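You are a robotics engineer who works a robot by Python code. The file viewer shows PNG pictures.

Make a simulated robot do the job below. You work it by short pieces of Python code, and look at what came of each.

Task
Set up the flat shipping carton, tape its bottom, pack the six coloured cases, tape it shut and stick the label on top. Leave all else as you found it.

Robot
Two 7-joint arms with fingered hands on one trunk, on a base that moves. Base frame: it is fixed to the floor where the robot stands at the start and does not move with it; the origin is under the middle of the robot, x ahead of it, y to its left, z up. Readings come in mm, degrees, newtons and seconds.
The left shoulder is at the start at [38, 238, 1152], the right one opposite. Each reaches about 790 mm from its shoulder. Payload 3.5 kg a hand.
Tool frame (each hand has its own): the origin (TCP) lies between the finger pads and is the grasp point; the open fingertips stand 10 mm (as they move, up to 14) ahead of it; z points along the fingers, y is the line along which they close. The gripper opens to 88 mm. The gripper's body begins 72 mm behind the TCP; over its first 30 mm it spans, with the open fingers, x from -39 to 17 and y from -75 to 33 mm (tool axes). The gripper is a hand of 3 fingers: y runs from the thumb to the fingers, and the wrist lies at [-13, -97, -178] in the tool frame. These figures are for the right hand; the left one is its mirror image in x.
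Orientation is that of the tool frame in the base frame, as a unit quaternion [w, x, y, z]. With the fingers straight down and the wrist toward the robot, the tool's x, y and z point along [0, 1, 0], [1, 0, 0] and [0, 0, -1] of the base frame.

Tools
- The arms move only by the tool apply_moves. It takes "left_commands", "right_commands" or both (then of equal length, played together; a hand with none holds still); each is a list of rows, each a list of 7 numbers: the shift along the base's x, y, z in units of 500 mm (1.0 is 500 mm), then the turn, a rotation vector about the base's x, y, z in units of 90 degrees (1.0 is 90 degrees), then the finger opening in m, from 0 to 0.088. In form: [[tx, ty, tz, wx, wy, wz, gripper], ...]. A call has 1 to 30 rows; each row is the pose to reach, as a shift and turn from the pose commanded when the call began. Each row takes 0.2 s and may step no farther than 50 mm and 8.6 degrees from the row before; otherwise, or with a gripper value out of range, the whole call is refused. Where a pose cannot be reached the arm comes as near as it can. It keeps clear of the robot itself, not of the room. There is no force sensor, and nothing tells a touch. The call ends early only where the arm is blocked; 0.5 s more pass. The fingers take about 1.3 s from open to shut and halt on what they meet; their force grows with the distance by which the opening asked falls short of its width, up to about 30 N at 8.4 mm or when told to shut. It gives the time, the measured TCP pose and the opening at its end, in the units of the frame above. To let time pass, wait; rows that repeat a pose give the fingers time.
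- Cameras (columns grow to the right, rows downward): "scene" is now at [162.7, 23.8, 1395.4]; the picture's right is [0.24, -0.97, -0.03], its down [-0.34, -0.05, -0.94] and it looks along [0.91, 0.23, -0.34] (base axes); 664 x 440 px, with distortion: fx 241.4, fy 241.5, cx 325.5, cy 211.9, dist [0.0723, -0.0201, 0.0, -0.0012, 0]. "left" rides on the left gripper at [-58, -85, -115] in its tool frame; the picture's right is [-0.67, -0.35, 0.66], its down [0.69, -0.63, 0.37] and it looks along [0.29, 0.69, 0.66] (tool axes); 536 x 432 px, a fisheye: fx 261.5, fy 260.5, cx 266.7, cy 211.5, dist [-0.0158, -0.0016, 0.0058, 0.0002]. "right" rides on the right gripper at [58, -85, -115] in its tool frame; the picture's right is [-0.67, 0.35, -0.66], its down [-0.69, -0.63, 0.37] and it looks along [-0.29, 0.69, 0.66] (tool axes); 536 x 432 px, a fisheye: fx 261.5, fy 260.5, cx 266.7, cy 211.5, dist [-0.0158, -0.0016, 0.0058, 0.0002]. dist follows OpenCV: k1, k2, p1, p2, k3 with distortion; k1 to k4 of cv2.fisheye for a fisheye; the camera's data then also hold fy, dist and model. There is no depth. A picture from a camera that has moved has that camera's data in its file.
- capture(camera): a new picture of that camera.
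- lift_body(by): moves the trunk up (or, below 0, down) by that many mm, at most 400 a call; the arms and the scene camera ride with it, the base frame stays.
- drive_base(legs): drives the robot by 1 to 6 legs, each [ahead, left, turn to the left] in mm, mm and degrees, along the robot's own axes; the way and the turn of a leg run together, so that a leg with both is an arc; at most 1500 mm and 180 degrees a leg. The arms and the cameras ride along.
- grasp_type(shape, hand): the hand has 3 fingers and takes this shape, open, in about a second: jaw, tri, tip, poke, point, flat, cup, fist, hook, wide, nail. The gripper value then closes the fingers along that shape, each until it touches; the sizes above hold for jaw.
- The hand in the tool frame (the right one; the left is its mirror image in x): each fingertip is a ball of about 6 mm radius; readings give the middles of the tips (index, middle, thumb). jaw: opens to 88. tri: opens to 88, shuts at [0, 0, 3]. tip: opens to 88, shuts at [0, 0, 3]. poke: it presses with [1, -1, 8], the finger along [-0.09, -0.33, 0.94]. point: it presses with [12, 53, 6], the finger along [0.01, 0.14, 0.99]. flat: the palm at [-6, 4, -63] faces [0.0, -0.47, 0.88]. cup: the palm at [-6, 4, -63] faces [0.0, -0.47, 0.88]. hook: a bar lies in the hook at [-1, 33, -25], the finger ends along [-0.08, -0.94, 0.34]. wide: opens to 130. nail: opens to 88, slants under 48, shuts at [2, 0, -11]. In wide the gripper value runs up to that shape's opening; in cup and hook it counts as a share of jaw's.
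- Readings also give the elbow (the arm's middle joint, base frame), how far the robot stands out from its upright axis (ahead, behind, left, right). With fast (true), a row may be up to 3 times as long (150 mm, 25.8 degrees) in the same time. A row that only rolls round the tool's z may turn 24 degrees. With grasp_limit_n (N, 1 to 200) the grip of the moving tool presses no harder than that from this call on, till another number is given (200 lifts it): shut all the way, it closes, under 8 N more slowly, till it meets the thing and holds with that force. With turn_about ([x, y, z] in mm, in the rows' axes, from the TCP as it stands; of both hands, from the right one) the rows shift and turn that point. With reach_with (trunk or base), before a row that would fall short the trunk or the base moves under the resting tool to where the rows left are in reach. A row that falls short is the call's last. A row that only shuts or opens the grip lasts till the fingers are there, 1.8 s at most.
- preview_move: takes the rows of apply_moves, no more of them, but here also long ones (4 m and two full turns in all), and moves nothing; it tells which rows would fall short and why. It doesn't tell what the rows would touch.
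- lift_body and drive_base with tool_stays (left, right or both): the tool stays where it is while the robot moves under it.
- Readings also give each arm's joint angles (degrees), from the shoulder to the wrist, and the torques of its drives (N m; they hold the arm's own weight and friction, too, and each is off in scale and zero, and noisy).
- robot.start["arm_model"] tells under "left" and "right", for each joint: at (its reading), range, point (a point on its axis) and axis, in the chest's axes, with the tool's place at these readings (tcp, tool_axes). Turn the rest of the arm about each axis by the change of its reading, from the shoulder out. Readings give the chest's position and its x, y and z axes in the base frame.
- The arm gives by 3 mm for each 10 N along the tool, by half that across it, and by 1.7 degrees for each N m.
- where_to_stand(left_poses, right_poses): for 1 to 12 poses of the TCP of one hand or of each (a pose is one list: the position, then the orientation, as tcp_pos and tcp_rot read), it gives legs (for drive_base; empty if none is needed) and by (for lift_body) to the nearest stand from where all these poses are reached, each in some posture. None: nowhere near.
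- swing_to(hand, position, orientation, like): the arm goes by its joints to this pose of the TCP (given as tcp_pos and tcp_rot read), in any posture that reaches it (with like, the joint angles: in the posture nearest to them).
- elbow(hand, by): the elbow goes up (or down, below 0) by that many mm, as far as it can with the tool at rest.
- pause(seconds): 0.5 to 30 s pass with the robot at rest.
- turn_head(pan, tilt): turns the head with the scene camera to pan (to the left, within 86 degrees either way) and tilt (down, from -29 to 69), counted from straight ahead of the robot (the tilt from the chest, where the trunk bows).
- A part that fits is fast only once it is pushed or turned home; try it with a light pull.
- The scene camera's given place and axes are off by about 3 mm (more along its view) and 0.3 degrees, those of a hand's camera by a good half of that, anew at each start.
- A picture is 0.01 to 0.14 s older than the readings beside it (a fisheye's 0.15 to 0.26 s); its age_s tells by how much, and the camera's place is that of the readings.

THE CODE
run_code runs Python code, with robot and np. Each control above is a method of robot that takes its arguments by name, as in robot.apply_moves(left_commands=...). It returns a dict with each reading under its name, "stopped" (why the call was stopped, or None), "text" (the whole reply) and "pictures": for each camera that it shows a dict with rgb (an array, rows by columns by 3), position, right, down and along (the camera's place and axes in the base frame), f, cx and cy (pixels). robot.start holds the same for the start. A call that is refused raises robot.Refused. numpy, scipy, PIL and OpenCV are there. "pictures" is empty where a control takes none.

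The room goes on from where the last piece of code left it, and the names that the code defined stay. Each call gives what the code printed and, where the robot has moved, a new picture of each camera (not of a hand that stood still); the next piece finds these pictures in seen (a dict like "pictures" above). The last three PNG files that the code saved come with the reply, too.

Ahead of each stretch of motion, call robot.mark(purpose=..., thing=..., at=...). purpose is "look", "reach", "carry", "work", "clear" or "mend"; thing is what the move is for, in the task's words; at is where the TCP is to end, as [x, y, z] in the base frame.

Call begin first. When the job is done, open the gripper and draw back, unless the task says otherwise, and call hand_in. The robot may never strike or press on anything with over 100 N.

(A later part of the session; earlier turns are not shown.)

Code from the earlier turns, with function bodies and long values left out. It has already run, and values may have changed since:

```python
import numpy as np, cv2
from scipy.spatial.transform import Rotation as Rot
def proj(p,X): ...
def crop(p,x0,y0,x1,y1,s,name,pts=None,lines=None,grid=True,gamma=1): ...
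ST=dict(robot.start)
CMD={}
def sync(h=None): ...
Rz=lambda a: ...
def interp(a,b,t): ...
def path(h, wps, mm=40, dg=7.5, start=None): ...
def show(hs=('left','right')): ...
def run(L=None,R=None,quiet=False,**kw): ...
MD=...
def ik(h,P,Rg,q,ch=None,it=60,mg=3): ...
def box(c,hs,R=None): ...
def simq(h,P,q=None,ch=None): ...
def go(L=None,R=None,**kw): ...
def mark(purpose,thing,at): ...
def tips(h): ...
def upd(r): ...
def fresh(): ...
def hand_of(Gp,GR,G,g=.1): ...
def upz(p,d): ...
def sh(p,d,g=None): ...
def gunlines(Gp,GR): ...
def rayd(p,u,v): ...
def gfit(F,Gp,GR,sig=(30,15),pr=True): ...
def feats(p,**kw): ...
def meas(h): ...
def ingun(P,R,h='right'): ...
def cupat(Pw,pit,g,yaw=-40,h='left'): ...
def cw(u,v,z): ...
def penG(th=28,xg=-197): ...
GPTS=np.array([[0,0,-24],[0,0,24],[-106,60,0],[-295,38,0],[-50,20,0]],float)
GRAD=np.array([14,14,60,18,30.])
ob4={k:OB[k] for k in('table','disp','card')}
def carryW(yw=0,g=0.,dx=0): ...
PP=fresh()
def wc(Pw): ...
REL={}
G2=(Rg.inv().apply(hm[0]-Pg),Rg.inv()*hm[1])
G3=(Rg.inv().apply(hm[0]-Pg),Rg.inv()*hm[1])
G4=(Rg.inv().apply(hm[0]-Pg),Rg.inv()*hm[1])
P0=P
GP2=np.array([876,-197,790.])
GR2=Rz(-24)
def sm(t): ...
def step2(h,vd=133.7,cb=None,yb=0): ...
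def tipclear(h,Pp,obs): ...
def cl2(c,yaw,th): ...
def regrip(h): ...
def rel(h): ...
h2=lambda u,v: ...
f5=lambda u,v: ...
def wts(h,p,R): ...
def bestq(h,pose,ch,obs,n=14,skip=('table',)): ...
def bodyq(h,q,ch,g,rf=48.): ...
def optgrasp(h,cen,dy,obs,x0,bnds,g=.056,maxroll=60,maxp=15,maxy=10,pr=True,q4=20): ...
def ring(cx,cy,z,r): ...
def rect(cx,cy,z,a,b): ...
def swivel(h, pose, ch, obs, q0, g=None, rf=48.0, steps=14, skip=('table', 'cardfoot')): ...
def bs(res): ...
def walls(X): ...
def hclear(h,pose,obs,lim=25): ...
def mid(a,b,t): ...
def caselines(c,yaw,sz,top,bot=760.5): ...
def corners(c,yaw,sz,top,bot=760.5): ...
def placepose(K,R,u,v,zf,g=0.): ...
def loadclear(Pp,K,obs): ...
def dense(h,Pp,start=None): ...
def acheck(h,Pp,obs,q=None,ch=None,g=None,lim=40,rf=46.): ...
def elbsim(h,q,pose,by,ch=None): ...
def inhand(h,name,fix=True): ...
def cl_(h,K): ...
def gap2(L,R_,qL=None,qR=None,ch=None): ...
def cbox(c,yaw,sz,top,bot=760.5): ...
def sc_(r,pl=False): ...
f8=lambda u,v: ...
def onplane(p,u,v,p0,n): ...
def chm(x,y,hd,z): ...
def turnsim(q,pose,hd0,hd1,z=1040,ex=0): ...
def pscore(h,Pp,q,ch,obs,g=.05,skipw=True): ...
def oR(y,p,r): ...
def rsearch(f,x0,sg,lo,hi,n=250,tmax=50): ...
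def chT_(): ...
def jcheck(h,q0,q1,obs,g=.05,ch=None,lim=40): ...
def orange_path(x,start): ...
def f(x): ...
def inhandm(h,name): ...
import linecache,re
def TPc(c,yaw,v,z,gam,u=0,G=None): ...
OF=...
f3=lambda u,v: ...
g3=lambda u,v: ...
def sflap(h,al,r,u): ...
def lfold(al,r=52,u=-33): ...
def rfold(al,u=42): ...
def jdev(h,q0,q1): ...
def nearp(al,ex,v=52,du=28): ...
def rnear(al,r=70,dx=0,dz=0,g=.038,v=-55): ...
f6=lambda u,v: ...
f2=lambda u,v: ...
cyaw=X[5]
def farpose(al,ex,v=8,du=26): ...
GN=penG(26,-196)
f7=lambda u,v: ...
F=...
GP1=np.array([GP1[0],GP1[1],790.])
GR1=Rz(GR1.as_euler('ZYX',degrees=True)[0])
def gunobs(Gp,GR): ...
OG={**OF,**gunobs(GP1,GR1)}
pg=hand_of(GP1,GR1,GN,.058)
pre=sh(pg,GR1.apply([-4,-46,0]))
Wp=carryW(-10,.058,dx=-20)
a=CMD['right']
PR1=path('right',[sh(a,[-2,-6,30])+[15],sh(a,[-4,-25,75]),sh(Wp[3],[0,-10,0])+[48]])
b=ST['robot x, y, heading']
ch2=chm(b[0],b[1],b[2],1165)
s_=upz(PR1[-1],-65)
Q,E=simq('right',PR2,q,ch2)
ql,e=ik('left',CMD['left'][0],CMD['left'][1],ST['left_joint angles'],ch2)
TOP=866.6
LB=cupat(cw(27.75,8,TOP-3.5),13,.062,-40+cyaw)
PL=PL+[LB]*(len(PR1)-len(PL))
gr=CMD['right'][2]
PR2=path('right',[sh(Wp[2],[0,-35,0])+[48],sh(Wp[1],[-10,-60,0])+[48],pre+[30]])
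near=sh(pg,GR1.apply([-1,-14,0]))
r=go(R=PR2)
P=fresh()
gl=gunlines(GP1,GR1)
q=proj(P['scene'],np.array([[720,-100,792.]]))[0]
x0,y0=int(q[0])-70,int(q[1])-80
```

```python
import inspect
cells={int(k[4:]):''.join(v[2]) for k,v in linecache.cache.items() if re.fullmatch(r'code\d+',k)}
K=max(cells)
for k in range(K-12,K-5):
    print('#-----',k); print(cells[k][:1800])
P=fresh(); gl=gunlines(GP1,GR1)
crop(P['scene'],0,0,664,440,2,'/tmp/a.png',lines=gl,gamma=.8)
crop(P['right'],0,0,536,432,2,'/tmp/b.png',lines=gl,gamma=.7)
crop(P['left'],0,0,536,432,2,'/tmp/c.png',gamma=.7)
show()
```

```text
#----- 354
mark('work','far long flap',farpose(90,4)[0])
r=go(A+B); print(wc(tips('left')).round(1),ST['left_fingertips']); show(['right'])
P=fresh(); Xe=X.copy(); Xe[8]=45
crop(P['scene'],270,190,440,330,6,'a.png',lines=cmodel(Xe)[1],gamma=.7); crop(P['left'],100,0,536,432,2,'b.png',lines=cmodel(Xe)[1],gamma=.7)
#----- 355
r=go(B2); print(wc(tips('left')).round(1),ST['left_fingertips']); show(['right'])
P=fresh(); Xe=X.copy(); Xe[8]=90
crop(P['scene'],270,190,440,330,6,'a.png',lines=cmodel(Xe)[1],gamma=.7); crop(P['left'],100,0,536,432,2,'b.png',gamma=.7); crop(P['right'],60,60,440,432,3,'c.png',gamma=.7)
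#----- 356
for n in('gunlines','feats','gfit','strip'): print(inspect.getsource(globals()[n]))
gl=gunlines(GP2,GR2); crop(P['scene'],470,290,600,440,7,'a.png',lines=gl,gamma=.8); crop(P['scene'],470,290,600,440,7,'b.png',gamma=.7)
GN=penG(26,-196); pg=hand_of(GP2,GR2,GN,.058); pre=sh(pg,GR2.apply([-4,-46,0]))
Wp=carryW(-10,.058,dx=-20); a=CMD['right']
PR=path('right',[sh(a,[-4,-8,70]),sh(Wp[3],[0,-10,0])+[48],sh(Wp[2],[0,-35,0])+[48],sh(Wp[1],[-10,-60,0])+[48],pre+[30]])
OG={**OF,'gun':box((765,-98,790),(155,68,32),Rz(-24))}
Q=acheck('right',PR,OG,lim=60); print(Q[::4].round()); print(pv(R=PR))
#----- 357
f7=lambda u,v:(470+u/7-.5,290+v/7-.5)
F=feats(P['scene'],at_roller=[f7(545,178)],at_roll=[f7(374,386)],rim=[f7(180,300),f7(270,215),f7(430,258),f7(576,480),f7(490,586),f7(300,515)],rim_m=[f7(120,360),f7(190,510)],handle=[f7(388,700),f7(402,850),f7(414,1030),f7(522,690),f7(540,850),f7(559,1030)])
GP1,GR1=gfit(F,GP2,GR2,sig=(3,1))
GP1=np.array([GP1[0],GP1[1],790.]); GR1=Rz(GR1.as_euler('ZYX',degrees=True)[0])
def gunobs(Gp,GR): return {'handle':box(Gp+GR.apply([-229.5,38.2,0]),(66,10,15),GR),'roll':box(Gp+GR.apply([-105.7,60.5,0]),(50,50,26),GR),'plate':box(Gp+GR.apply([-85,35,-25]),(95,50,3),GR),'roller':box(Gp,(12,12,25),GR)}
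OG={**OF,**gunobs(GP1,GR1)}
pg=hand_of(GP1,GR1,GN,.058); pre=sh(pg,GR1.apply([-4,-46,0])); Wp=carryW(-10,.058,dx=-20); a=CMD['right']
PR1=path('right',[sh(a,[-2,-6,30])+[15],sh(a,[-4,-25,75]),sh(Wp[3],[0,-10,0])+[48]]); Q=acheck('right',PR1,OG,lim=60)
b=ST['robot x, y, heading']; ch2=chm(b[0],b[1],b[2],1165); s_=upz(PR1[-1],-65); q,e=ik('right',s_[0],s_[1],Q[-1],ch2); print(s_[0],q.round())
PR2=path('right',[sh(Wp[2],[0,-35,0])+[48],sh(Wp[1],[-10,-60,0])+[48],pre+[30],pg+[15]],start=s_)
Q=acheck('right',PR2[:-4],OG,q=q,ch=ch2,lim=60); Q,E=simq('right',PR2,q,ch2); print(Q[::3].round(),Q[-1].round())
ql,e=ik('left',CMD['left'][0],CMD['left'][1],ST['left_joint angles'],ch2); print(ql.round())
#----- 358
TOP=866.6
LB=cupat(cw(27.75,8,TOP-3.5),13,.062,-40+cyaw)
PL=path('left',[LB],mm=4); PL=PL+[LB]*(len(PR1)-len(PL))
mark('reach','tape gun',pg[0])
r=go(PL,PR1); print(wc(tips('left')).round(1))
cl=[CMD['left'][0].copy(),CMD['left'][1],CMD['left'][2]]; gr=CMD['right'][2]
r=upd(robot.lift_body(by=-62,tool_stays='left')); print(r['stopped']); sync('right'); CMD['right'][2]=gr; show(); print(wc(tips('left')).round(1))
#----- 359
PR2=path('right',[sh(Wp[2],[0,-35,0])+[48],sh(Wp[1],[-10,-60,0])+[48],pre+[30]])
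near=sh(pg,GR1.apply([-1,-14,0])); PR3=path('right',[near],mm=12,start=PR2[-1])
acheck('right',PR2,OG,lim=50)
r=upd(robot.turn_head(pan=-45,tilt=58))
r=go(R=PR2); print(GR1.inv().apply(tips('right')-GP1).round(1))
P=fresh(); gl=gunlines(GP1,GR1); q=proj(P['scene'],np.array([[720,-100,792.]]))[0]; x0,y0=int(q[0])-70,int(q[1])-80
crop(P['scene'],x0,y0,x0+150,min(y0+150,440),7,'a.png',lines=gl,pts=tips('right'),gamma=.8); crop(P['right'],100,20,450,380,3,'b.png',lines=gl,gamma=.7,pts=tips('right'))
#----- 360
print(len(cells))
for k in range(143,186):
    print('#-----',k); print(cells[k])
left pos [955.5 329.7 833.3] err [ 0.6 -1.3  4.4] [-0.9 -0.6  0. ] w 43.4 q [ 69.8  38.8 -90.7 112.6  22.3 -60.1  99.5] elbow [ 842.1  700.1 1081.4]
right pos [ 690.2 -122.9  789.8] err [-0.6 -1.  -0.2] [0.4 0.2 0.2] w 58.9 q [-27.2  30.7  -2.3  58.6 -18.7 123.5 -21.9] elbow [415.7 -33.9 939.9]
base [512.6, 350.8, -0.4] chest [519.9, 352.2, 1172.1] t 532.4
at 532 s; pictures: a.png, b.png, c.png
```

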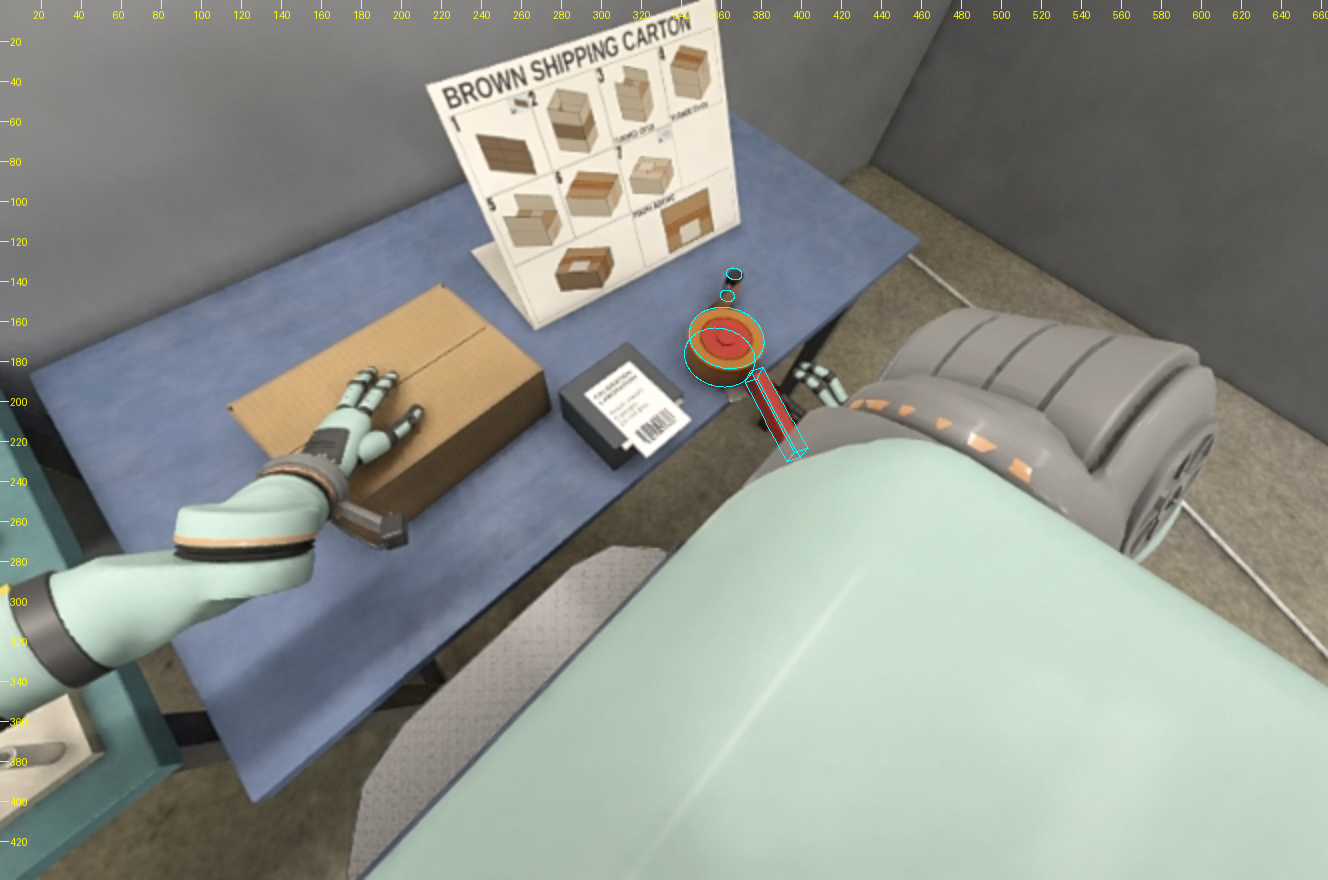

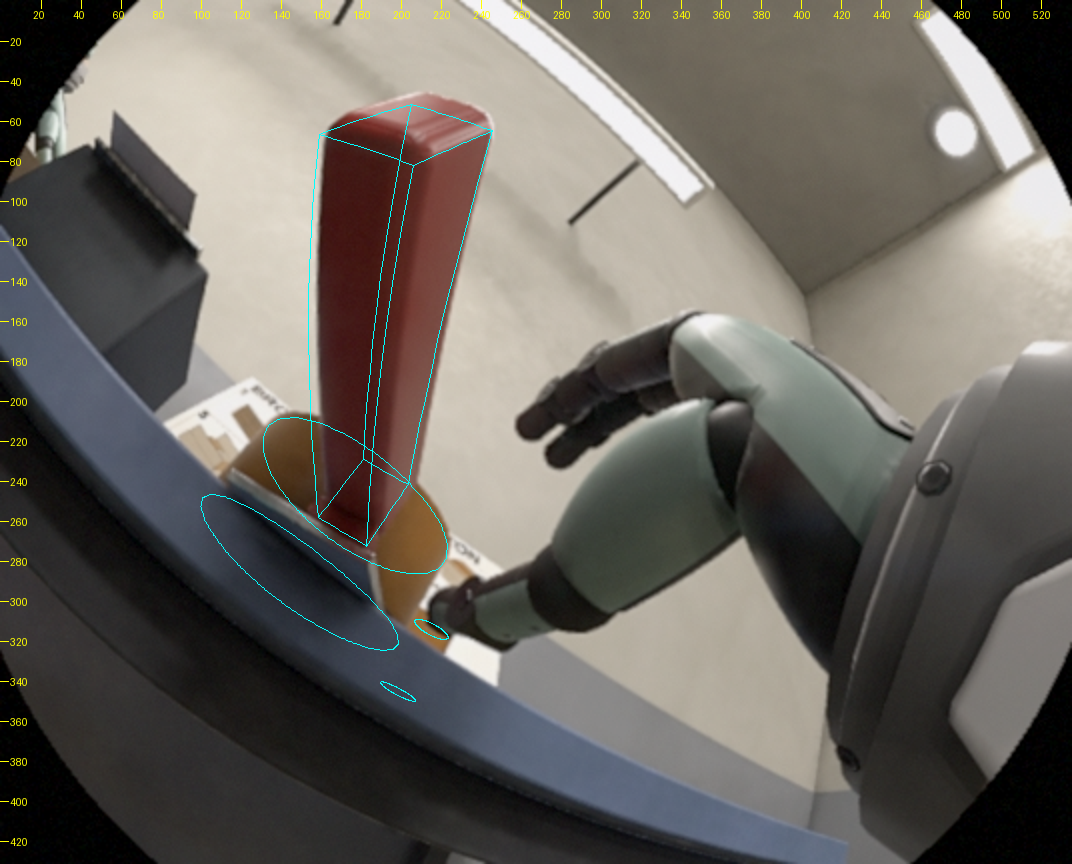

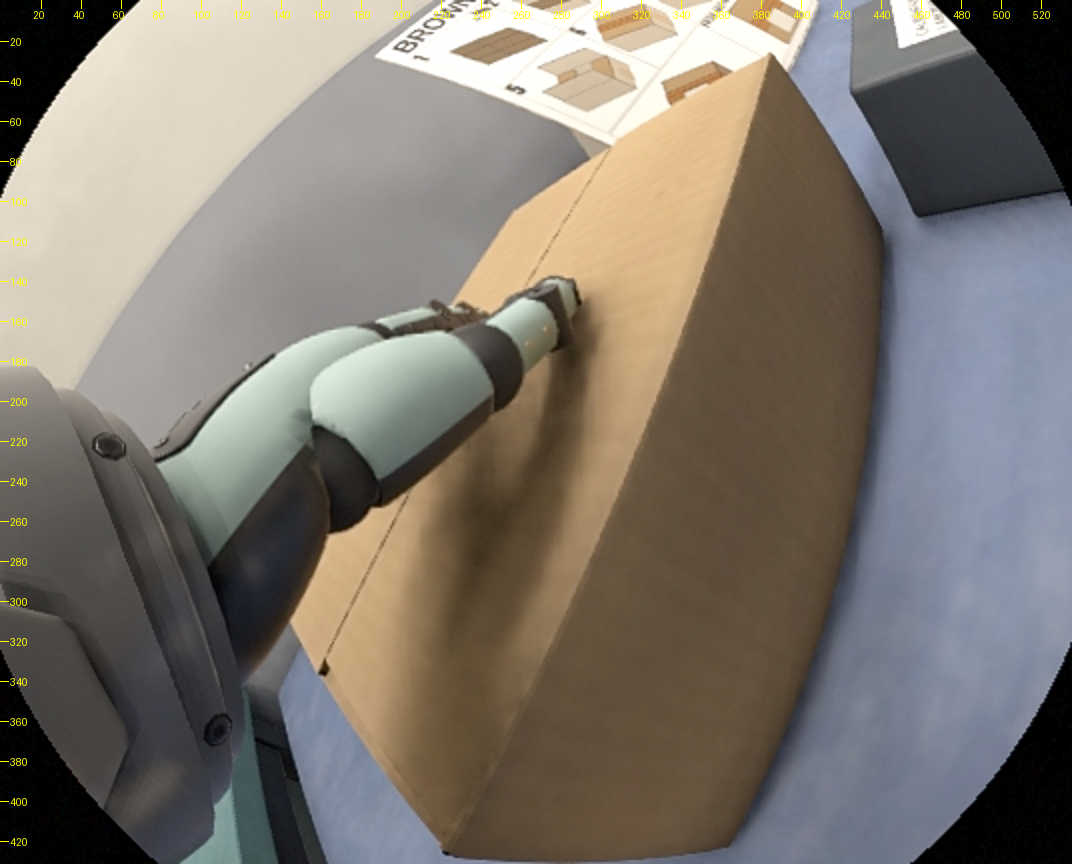

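```python
tv=Rz(cyaw).apply([0,-1,0]); eu=Rz(cyaw).apply([1,0,0]); ev=-tv
nr2=sh(pg,GR1.apply([-1,-12,0])+[0,0,.8])
mark('reach','tape gun',pg[0])
r=go(R=path('right',[sh(pg,GR1.apply([-1,-15,0])+[0,0,.8])+[16],nr2+[3]]))
print(GR1.inv().apply(tips('right')-GP1).round(1))
P=fresh(); gl=gunlines(GP1,GR1)
crop(P['scene'],325,120,435,240,8,'/tmp/a.png',lines=gl,pts=tips('right'),gamma=.8)
crop(P['right'],150,30,420,360,3,'/tmp/b.png',lines=gl,gamma=.7,pts=tips('right'))
print(P['right'].get('age_s'))
```

```text
right pos [707.4 -91.3 789.6] err [-0.1  0.9 -1.2] [ 0.2 -0.1  0. ] w 58.9 q [-27.9  28.5  -3.4  64.7 -17.2 117.6 -23. ] elbow [408.5 -21.4 939.7]
base [512.6, 350.9, -0.4] chest [519.8, 352.2, 1172.1] t 534.1
[[-196.6   33.3   34.7]
 [-191.2   20.1   35. ]
 [-195.2   29.   -35.1]]
0.236
at 534 s; pictures: scene, right, a.png, b.png
```

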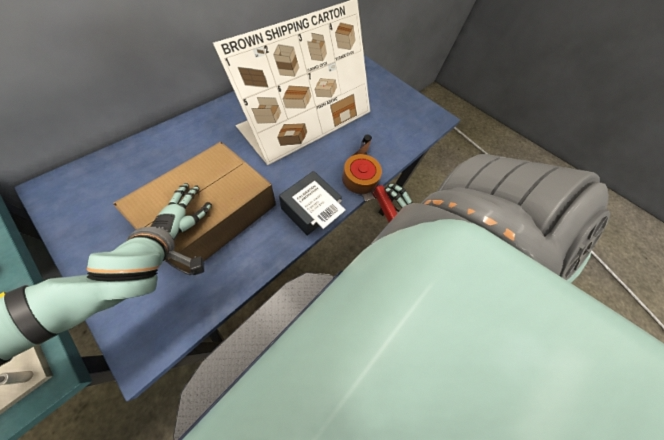

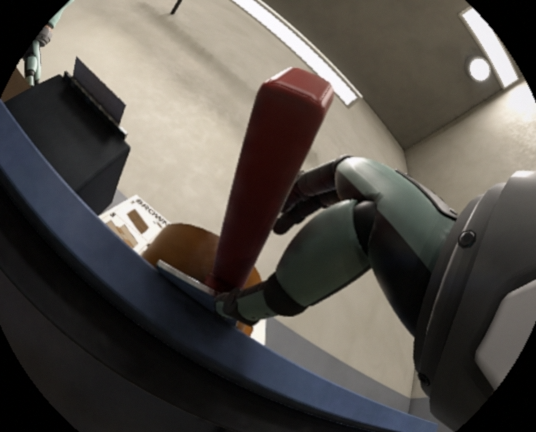

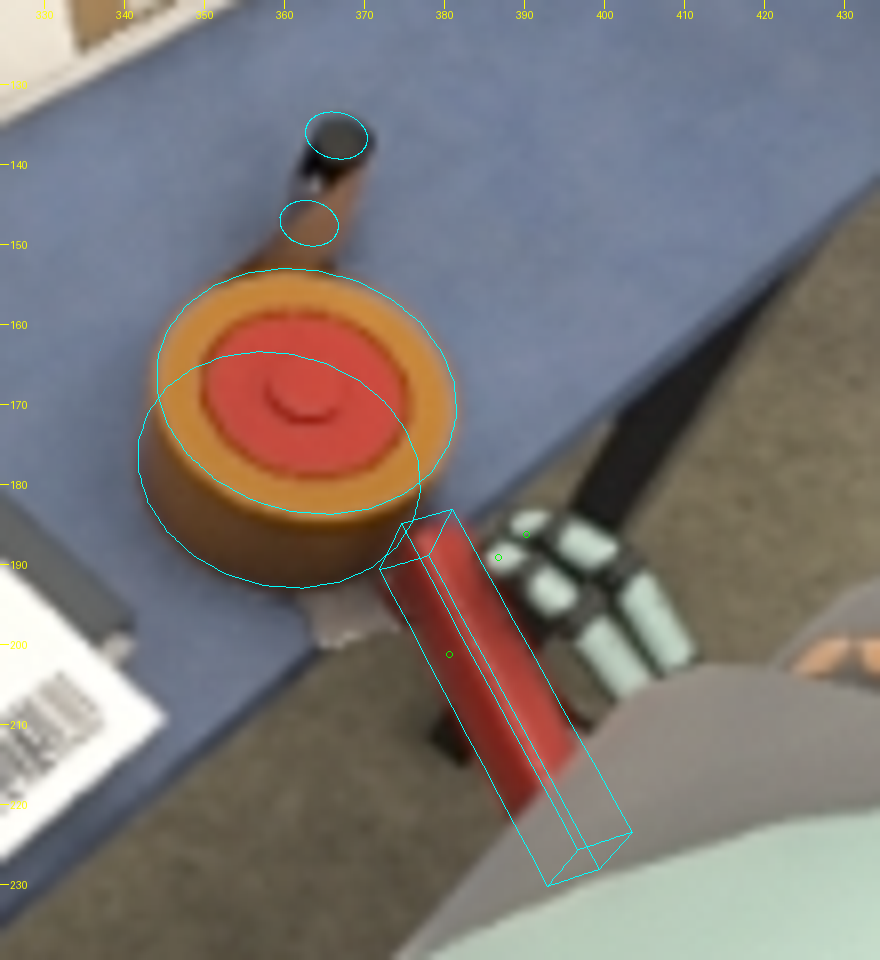

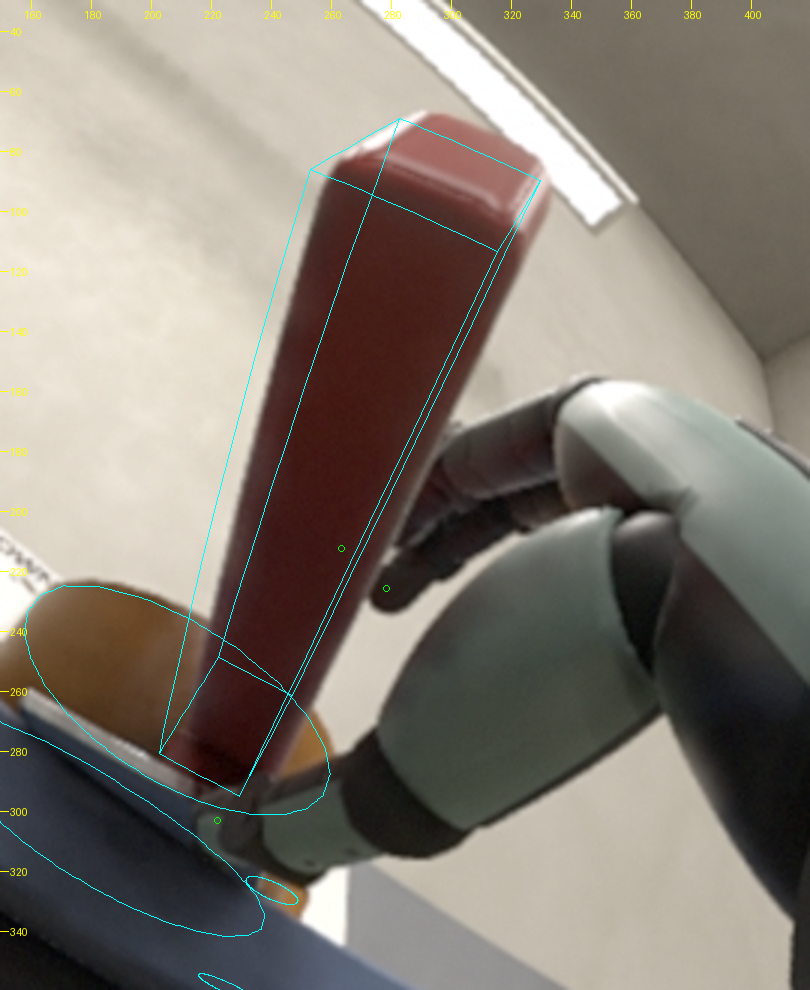

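```python
f3=lambda u,v:(150+u/3-.5,30+v/3-.5); f8=lambda u,v:(325+u/8-.5,120+v/8-.5)
F=feats(P['right'],handle=[f3(322,190),f3(283,330),f3(240,510),f3(200,690),f3(528,240),f3(450,420),f3(370,590),f3(300,740),f3(375,133),f3(480,128)],roll=[f3(90,579),f3(170,598),f3(30,610),f3(333,760)])
F+=feats(P['scene'],at_roller=[f8(340,140)],at_roll=[f8(305,393)],rim=[f8(157,370),f8(290,270),f8(457,400),f8(320,518)],rim_m=[f8(143,470),f8(280,586)],handle=[f8(385,595),f8(450,715),f8(507,812),f8(478,575),f8(530,660),f8(575,738)])
GP3,GR3=gfit(F,GP1,GR1,sig=(8,2))
print(GP1,GR1.inv().apply(GP3+GR3.apply([-196,38.2,0])-GP1).round(1),GR1.inv().apply(GP3+GR3.apply([-290,38.2,0])-GP1).round(1))
print(GR3.inv().apply(tips('right')-GP3).round(1))
gl=gunlines(GP3,GR3)
crop(P['scene'],325,120,435,240,8,'/tmp/a.png',lines=gl,pts=tips('right'),gamma=.8)
crop(P['right'],150,30,420,360,3,'/tmp/b.png',lines=gl,gamma=.7,pts=tips('right'))
print(G2[0],G4[0],GN[0])
```

```text
roller [ 874.6 -196.1  791.2] euler zyx [-23.9  -0.7   0.2]
[('rhandle', -0.1), ('rhandle', -0.6), ('rhandle', -1.9), ('rhandle', -3.7), ('rhandle', -0.1), ('rhandle', 1.3), ('rhandle', 2.4), ('rhandle', 4.3), ('rhandle', 1.3), ('rhandle', 2.3), ('rroll', 0.6), ('rroll', 1.5), ('rroll', -1.4), ('rroll', 0.1), ('s@roller', 1.2), ('s@roll', 2.0), ('srim', 1.3), ('srim', 0.9), ('srim', -1.1), ('srim', -1.1), ('srim-', -0.8), ('srim-', -2.4), ('shandle', 4.0), ('shandle', 3.4), ('shandle', 1.8), ('shandle', -2.2), ('shandle', -0.8), ('shandle', -0.3)]
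[ 876.2 -197.2  790. ] [-198.2   37.2   -1.2] [-292.2   36.5   -2.3]
[[-194.    34.4   35.9]
 [-188.7   21.2   36.1]
 [-193.5   30.   -34. ]]
[-200.4   44.4   -1. ] [-201.3   45.9   -3.4] [-196.    38.2    0. ]
at 534 s; pictures: a.png, b.png
```

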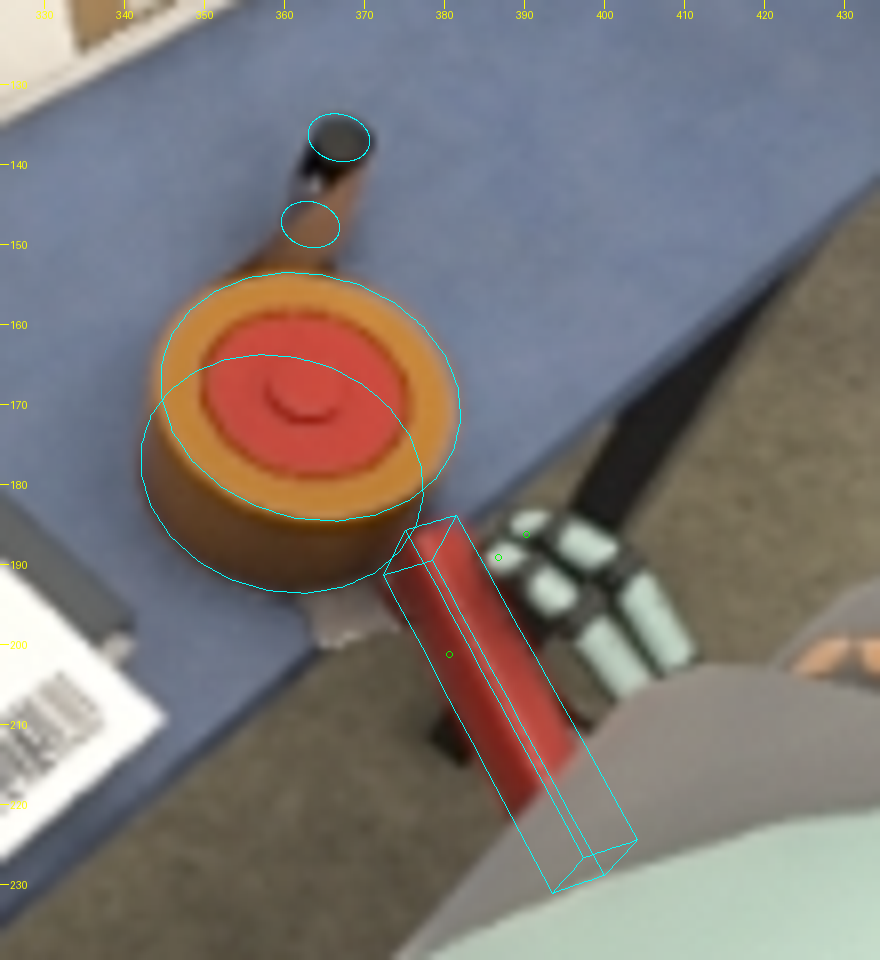

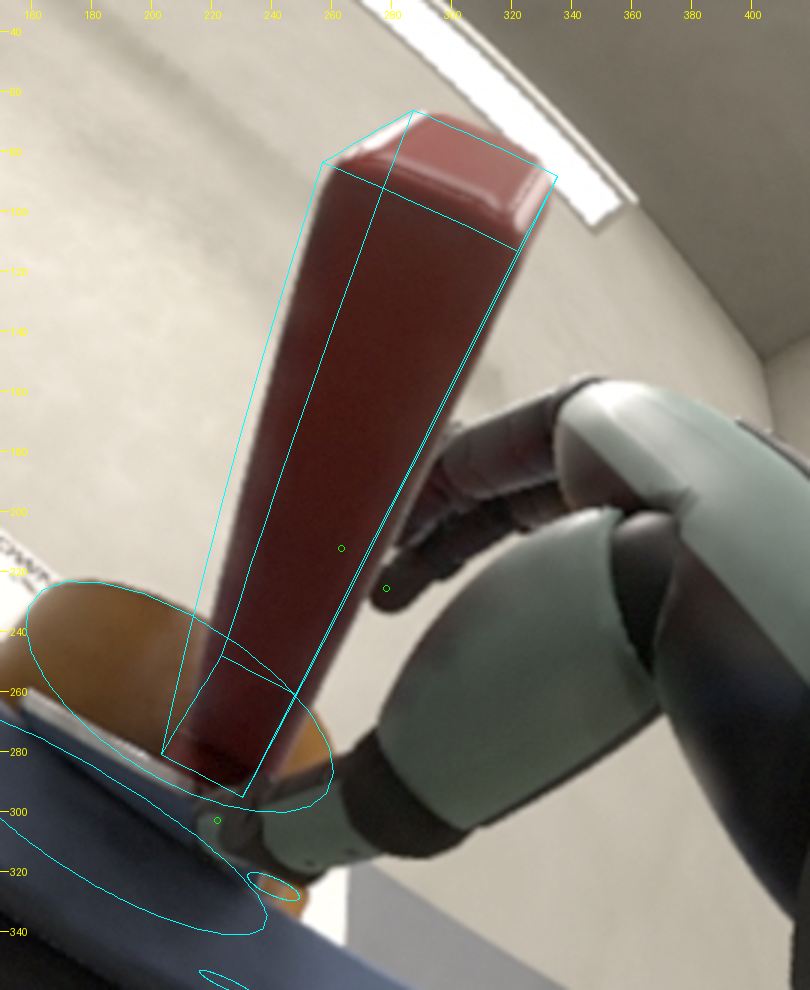

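```python
def camat(p0,pose):
    a,b=REL['right']; R=pose[1]*b.inv(); c=pose[0]-R.apply(a); M=R.as_matrix(); p=dict(p0); p.update(position=c,right=M[:,0],down=M[:,1],along=M[:,2]); return p
def hy(p,pts,Gp,GR,zs):
    out=[]
    for (u,v),z in zip(pts,zs):
        c=GR.inv().apply(np.array(p['position'])-Gp); d=GR.inv().apply(rayd(p,u,v)); X_=c+d*(z-c[2])/d[2]; out.append(X_[:2].round(1).tolist())
    print('cam',c.round(1),out)
# now
pts=[f3(322,190),f3(283,330),f3(240,510),f3(200,690),f3(528,240),f3(450,420),f3(370,590),f3(300,740)]
hy(P['right'],pts,GP1,GR1,[-13]*4+[-13]*4); hy(P['right'],pts[4:],GP1,GR1,[13]*4)
# earlier
Ga,Ra=np.array([886.8,-178,793.]),Rz(-15.9); pa=hand_of(Ga,Ra,penG(20.5),.05); pa=sh(pa,Ra.apply([0,.5,0]))
Gb,Rb=np.array([883.4,-177.5,791.]),Rz(-17.3)
pe=camat(P['right'],pa); pts=[(290,116),(262,175),(225,260),(357,143),(345,160),(300,225),(262,272)]
hy(pe,pts,Gb,Rb,[-13]*7); hy(pe,pts[3:],Gb,Rb,[13]*4)
print(Rb.inv().apply(pa[0]-Gb))
for G in(G2,G3,G4): print(G[0].round(1),np.degrees((G[1]*GN[1].inv()).as_rotvec()).round(1))
for nm in('PP','P0'):
    try: print(nm,np.array(globals()[nm]['right']['position']).round())
    except Exception as e: print(nm,e)
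crop(PP['right'],150,50,420,400,3,'/tmp/a.png',gamma=.6); crop(P0['right'],150,50,420,400,3,'/tmp/b.png',gamma=.6)
```

```text
cam [-323.3   25.7  -85.8] [[-292.5, 47.0], [-274.6, 46.5], [-244.5, 45.3], [-194.9, 43.5], [-296.8, 26.1], [-273.4, 25.1], [-241.9, 24.2], [-195.5, 22.6]]
cam [-323.3   25.7  -85.8] [[-287.3, 26.3], [-255.6, 24.8], [-212.8, 23.7], [-149.8, 21.5]]
cam [-319.4   43.3  -82.3] [[-286.7, 49.7], [-261.9, 49.0], [-199.7, 46.5], [-290.2, 29.3], [-283.4, 29.1], [-250.0, 27.6], [-207.5, 27.3]]
cam [-319.4   43.3  -82.3] [[-279.3, 24.0], [-269.8, 23.8], [-224.0, 21.8], [-165.5, 21.3]]
[-194.5   34.4    2. ]
[-200.4   44.4   -1. ] [-16.4  -1.8   5.5]
[-200.4   43.8   -2.1] [-13.8  -0.6   2.3]
[-201.3   45.9   -3.4] [-16.2  -0.    5.8]
PP [582. -47. 736.]
P0 [ 953.  334. 1373.]
at 534 s; pictures: a.png, b.png
```

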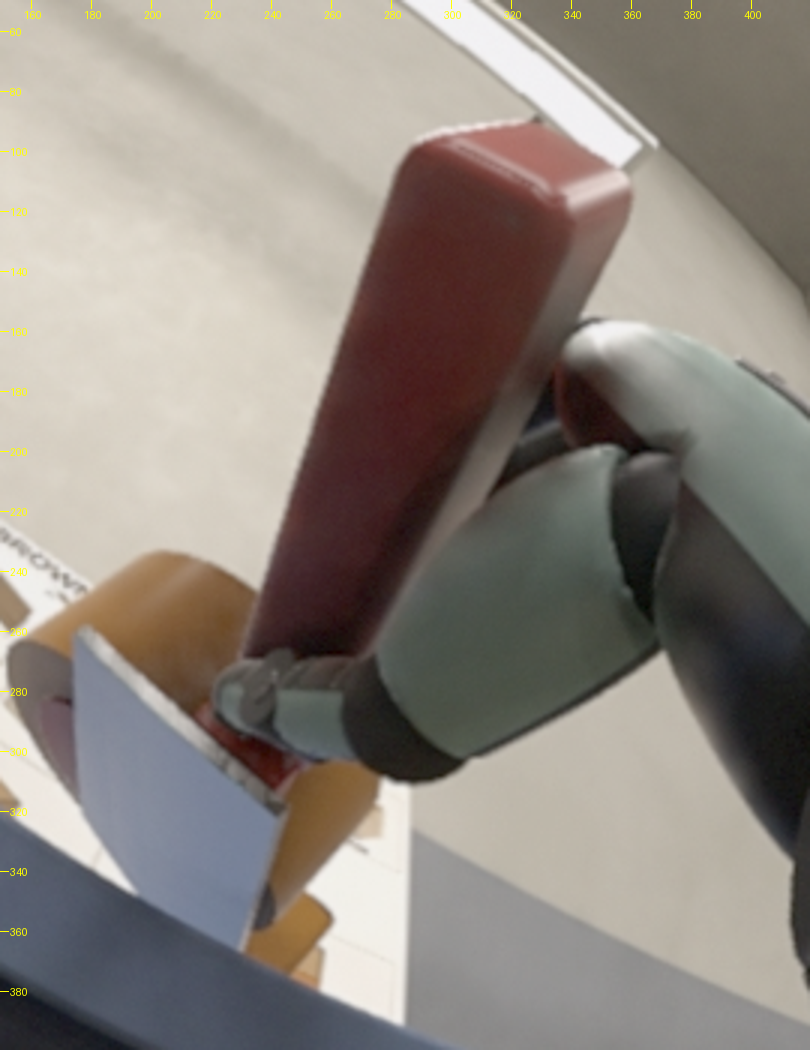

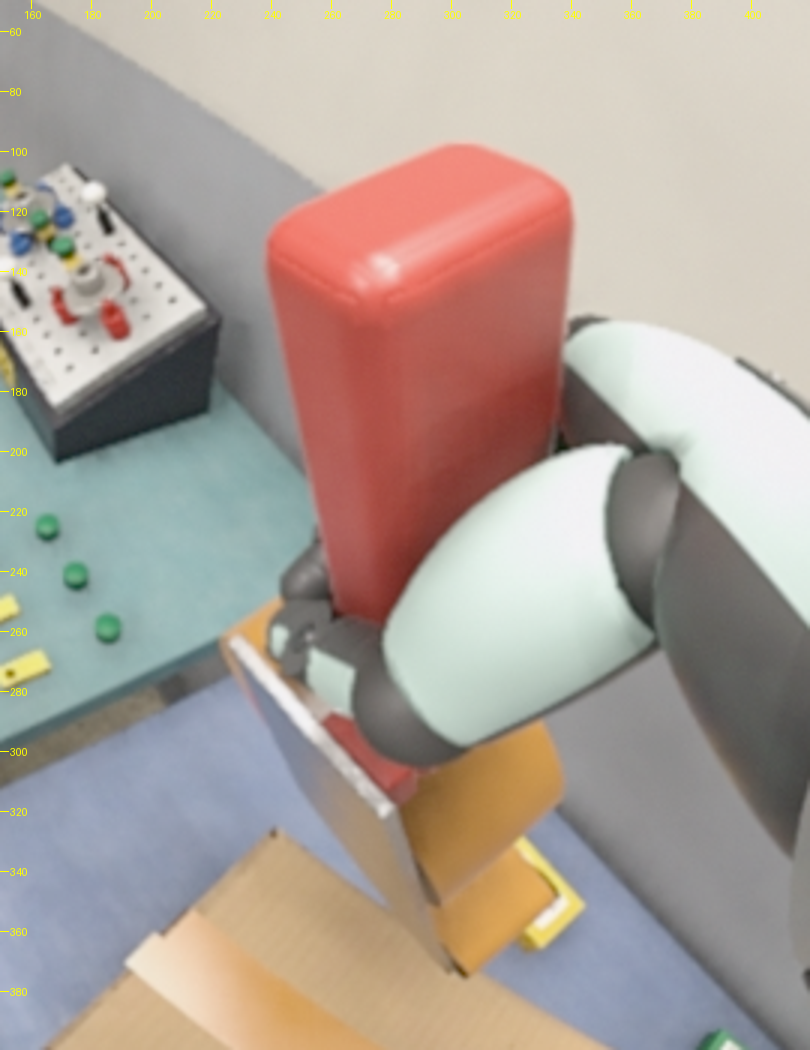

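```python
hy(pe,[(315,87)],Gb,Rb,[14]); hy(P['right'],[f3(428,112),f3(480,128)],GP1,GR1,[14,14])
GP1o,GR1o=GP1.copy(),GR1
hc=GP1+GR1.apply([-197,33.3+1.6,0]); GR1=Rz(-24.7); GP1=hc-GR1.apply([-196,38.2,0]); GP1[2]=790.5
pg=hand_of(GP1,GR1,GN,.046); pg=sh(pg,[.1,-.7,1.1])
print(pg[0],CMD['right'][0])
run(R=[interp(CMD['right'],pg,.6),pg,pg],quiet=True)
Pa=fresh(); print(GR1o.inv().apply(tips('right')-GP1o).round(1),GR1o.inv().apply(meas('right')[0]-GP1o).round(1))
crop(Pa['right'],150,50,420,400,3,'/tmp/a.png',gamma=.6)
```

```text
cam [-319.4   43.3  -82.3] [[-290.0, 49.0]]
cam [-323.3   25.7  -85.8] [[-297.7, 44.8], [-298.4, 37.9]]
[711.2 -85.  791.6] [707.5 -92.2 790.8]
[[-195.3   42.3   27. ]
 [-189.5   30.4   28. ]
 [-192.7   38.1  -29.3]] [-195.9   36.7    0. ]
at 535 s; pictures: scene, right, a.png
```

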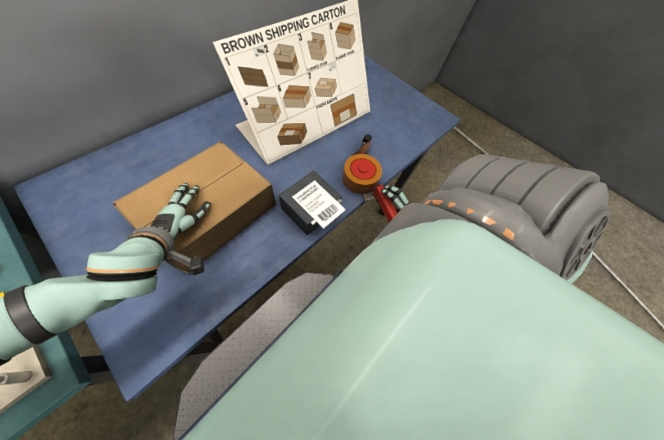

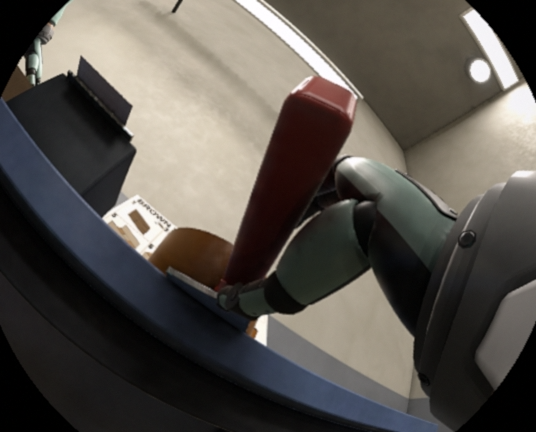

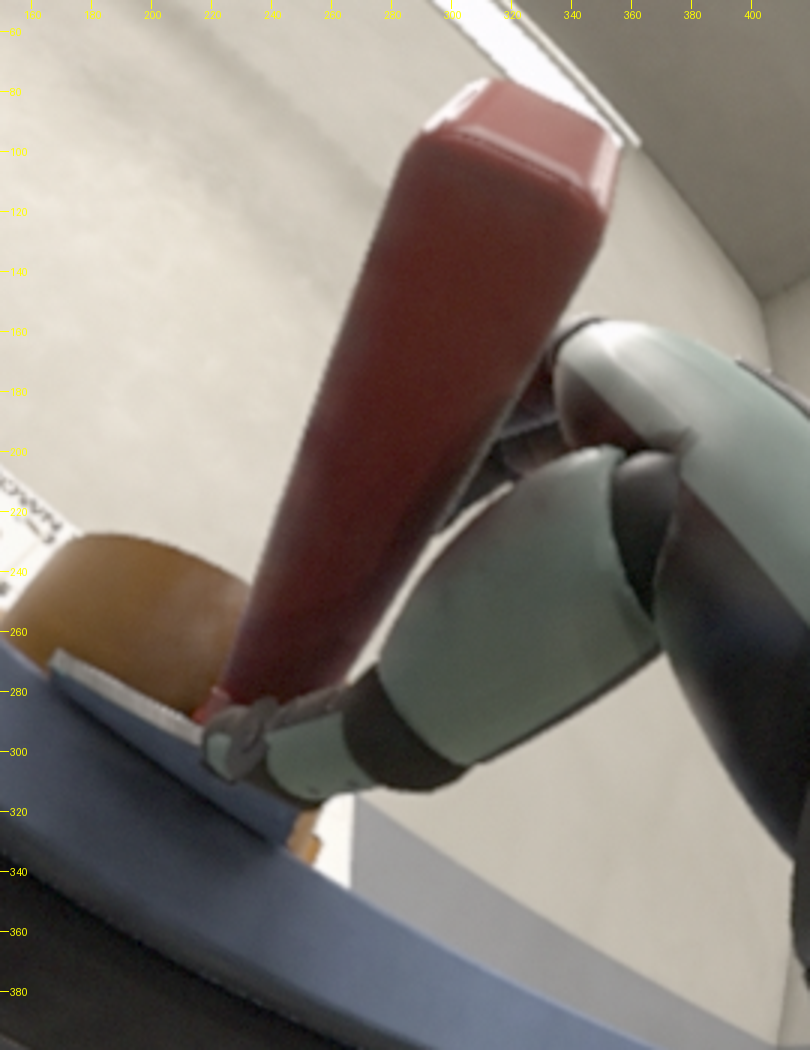

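```python
g3=lambda u,v:(150+u/3-.5,50+v/3-.5)
pts=[g3(398,165),g3(345,320),g3(280,510),g3(228,675),g3(600,248),g3(530,372),g3(440,520),g3(350,670)]
hy(Pa['right'],pts,GP1o,GR1o,[-13]*8); hy(Pa['right'],[g3(490,78),g3(560,106)],GP1o,GR1o,[14,14])
hy(Pa['right'],[g3(440,130),g3(590,200)],GP1o,GR1o,[-14,-14]); hy(Pa['right'],[g3(57,650),g3(200,725)],GP1o,GR1o,[-24,-24])
show(['right'])
```

```text
cam [-323.3   36.5  -85.8] [[-292.1, 49.2], [-271.8, 48.3], [-236.7, 47.2], [-183.7, 45.2], [-293.9, 27.7], [-276.9, 27.2], [-250.0, 26.9], [-206.7, 25.7]]
cam [-323.3   36.5  -85.8] [[-297.6, 47.2], [-298.3, 37.7]]
cam [-323.3   36.5  -85.8] [[-297.8, 46.5], [-298.3, 30.9]]
cam [-323.3   36.5  -85.8] [[-176.9, 78.5], [-179.9, 45.3]]
right pos [712.9 -83.1 790. ] err [ 1.7  1.9 -1.6] [ 0.   0.  -0.2] w 45.1 q [-28.4  29.1  -5.5  67.1 -14.7 116.  -24.8] elbow [408.6 -22.5 941.1]
base [512.6, 350.9, -0.4] chest [521.2, 352.9, 1171.1] t 535.1
at 535 s; pictures: none, as the robot has not moved
```

```python
run(R=[sh(CMD['right'],[0,0,0],0.)]*2); print(ST['right_fingertips'])
PQ=fresh()
crop(PQ['right'],150,50,420,400,3,'/tmp/a.png',gamma=.6); crop(PQ['scene'],325,120,435,240,8,'/tmp/b.png',lines=gunlines(GP1o,GR1o),gamma=.8)
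```

```text
right pos [712.9 -82.7 790.2] err [ 1.7  2.3 -1.4] [ 0.1 -0.1  0. ] w 27.4 q [-28.5  29.1  -5.5  67.1 -14.8 116.  -24.8] elbow [408.6 -22.5 941.1]
base [512.6, 350.9, -0.4] chest [521.4, 353.3, 1171.2] t 536.8
[[5.5, 17.2, 3.3], [-9.4, 19.4, 2.2], [0.5, -23.5, 1.9]]
at 537 s; pictures: scene, right, a.png, b.png
```

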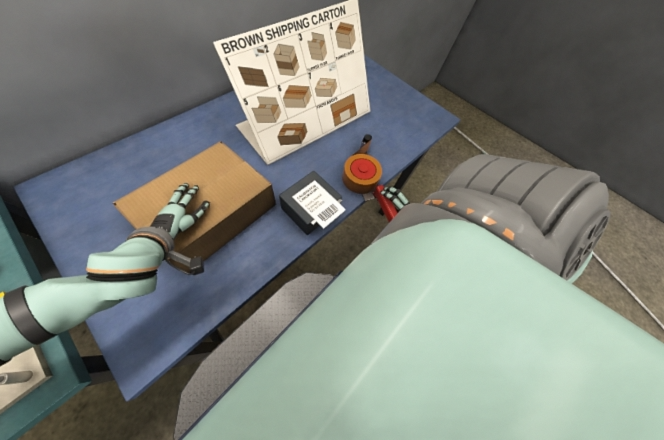

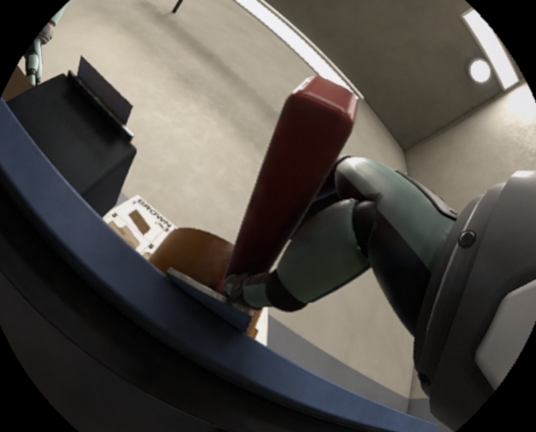

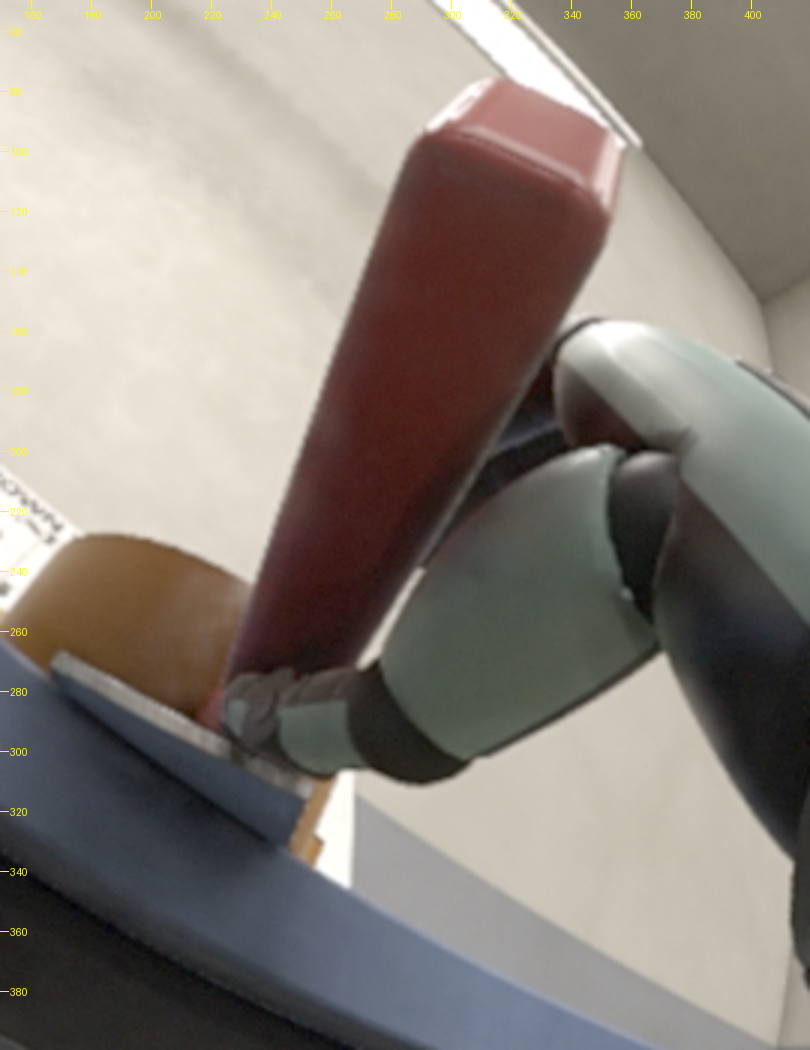

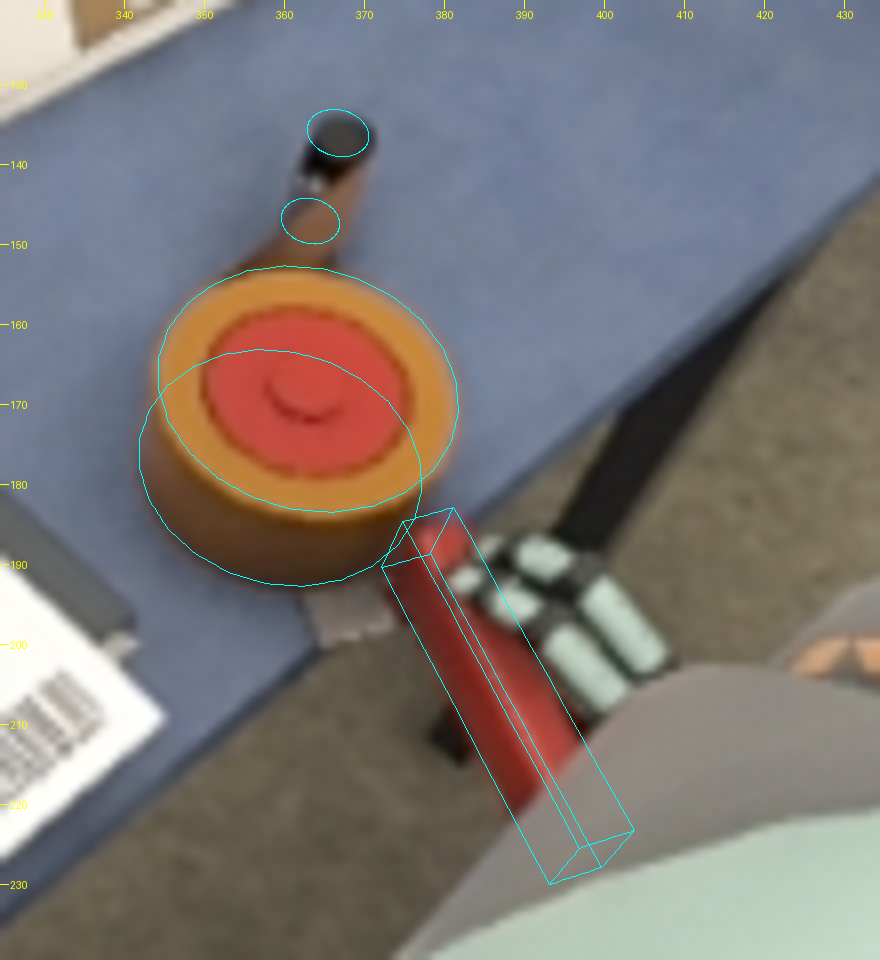

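```python
for n,b in OF.items(): print(n,b if not isinstance(b,tuple) else [np.round(x,1) if not isinstance(x,Rot) else x.as_euler('ZYX',degrees=True).round(1) for x in b])
print(list(ob4)); print(GPTS.shape); print(np.c_[GPTS,GRAD].round().tolist())
print(MD['right']['rng'],MD['left']['rng'])
Gf=GP3+GR1o.apply([0,0,0]); Gf[2]=789.5
G0=ingun(Gf,Rz(-24.4)); print(G0[0],np.degrees((G0[1]*GN[1].inv()).as_rotvec()))
```

```text
table [array([1050.,    0.,  740.]), array([305. , 598. ,  20.5]), array([[ 1.,  0.,  0.],
       [-0.,  1., -0.],
       [-0.,  0.,  1.]])]
green [array([1110., 1215.,  795.]), array([280., 600.,  20.]), array([[1., 0., 0.],
       [0., 1., 0.],
       [0., 0., 1.]])]
greenbits [array([1080.,  720.,  825.]), array([90., 90., 12.]), array([[1., 0., 0.],
       [0., 1., 0.],
       [0., 0., 1.]])]
disp [array([815.,  82., 797.]), array([72., 60., 42.]), array([[1., 0., 0.],
       [0., 1., 0.],
       [0., 0., 1.]])]
card [array([1071.3, -141.9,  896.5]), array([  3. , 150.4, 209.7]), array([[ 0.9,  0.5, -0.1],
       [-0.1, -0.1, -1. ],
       [-0.5,  0.9,  0. ]])]
peg1 [array([893., 657., 860.]), array([10., 10., 40.]), array([[1., 0., 0.],
       [0., 1., 0.],
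       [0., 0., 1.]])]
peg2 [array([953., 712., 860.]), array([16., 16., 42.]), array([[1., 0., 0.],
       [0., 1., 0.],
       [0., 0., 1.]])]
peg3 [array([951., 764., 860.]), array([16., 16., 42.]), array([[1., 0., 0.],
       [0., 1., 0.],
       [0., 0., 1.]])]
peg4 [array([890., 710., 855.]), array([12., 12., 35.]), array([[1., 0., 0.],
       [0., 1., 0.],
       [0., 0., 1.]])]
['table', 'disp', 'card', 'carton']
(5, 3)
[[0.0, 0.0, -24.0, 14.0], [0.0, 0.0, 24.0, 14.0], [-106.0, 60.0, 0.0, 60.0], [-295.0, 38.0, 0.0, 18.0], [-50.0, 20.0, 0.0, 30.0]]
[[ -66.  170.]
 [ -23.  147.]
 [-147.  147.]
 [   2.  144.]
 [-164.  164.]
 [-164.  164.]
 [-172.  172.]] [[ -66.  170.]
 [ -23.  147.]
 [-147.  147.]
 [   2.  144.]
 [-164.  164.]
 [-164.  164.]
 [-172.  172.]]
[-194.1   36.5    0.7] [ 0.1 -0.  -0.3]
at 537 s; pictures: none, as the robot has not moved
```

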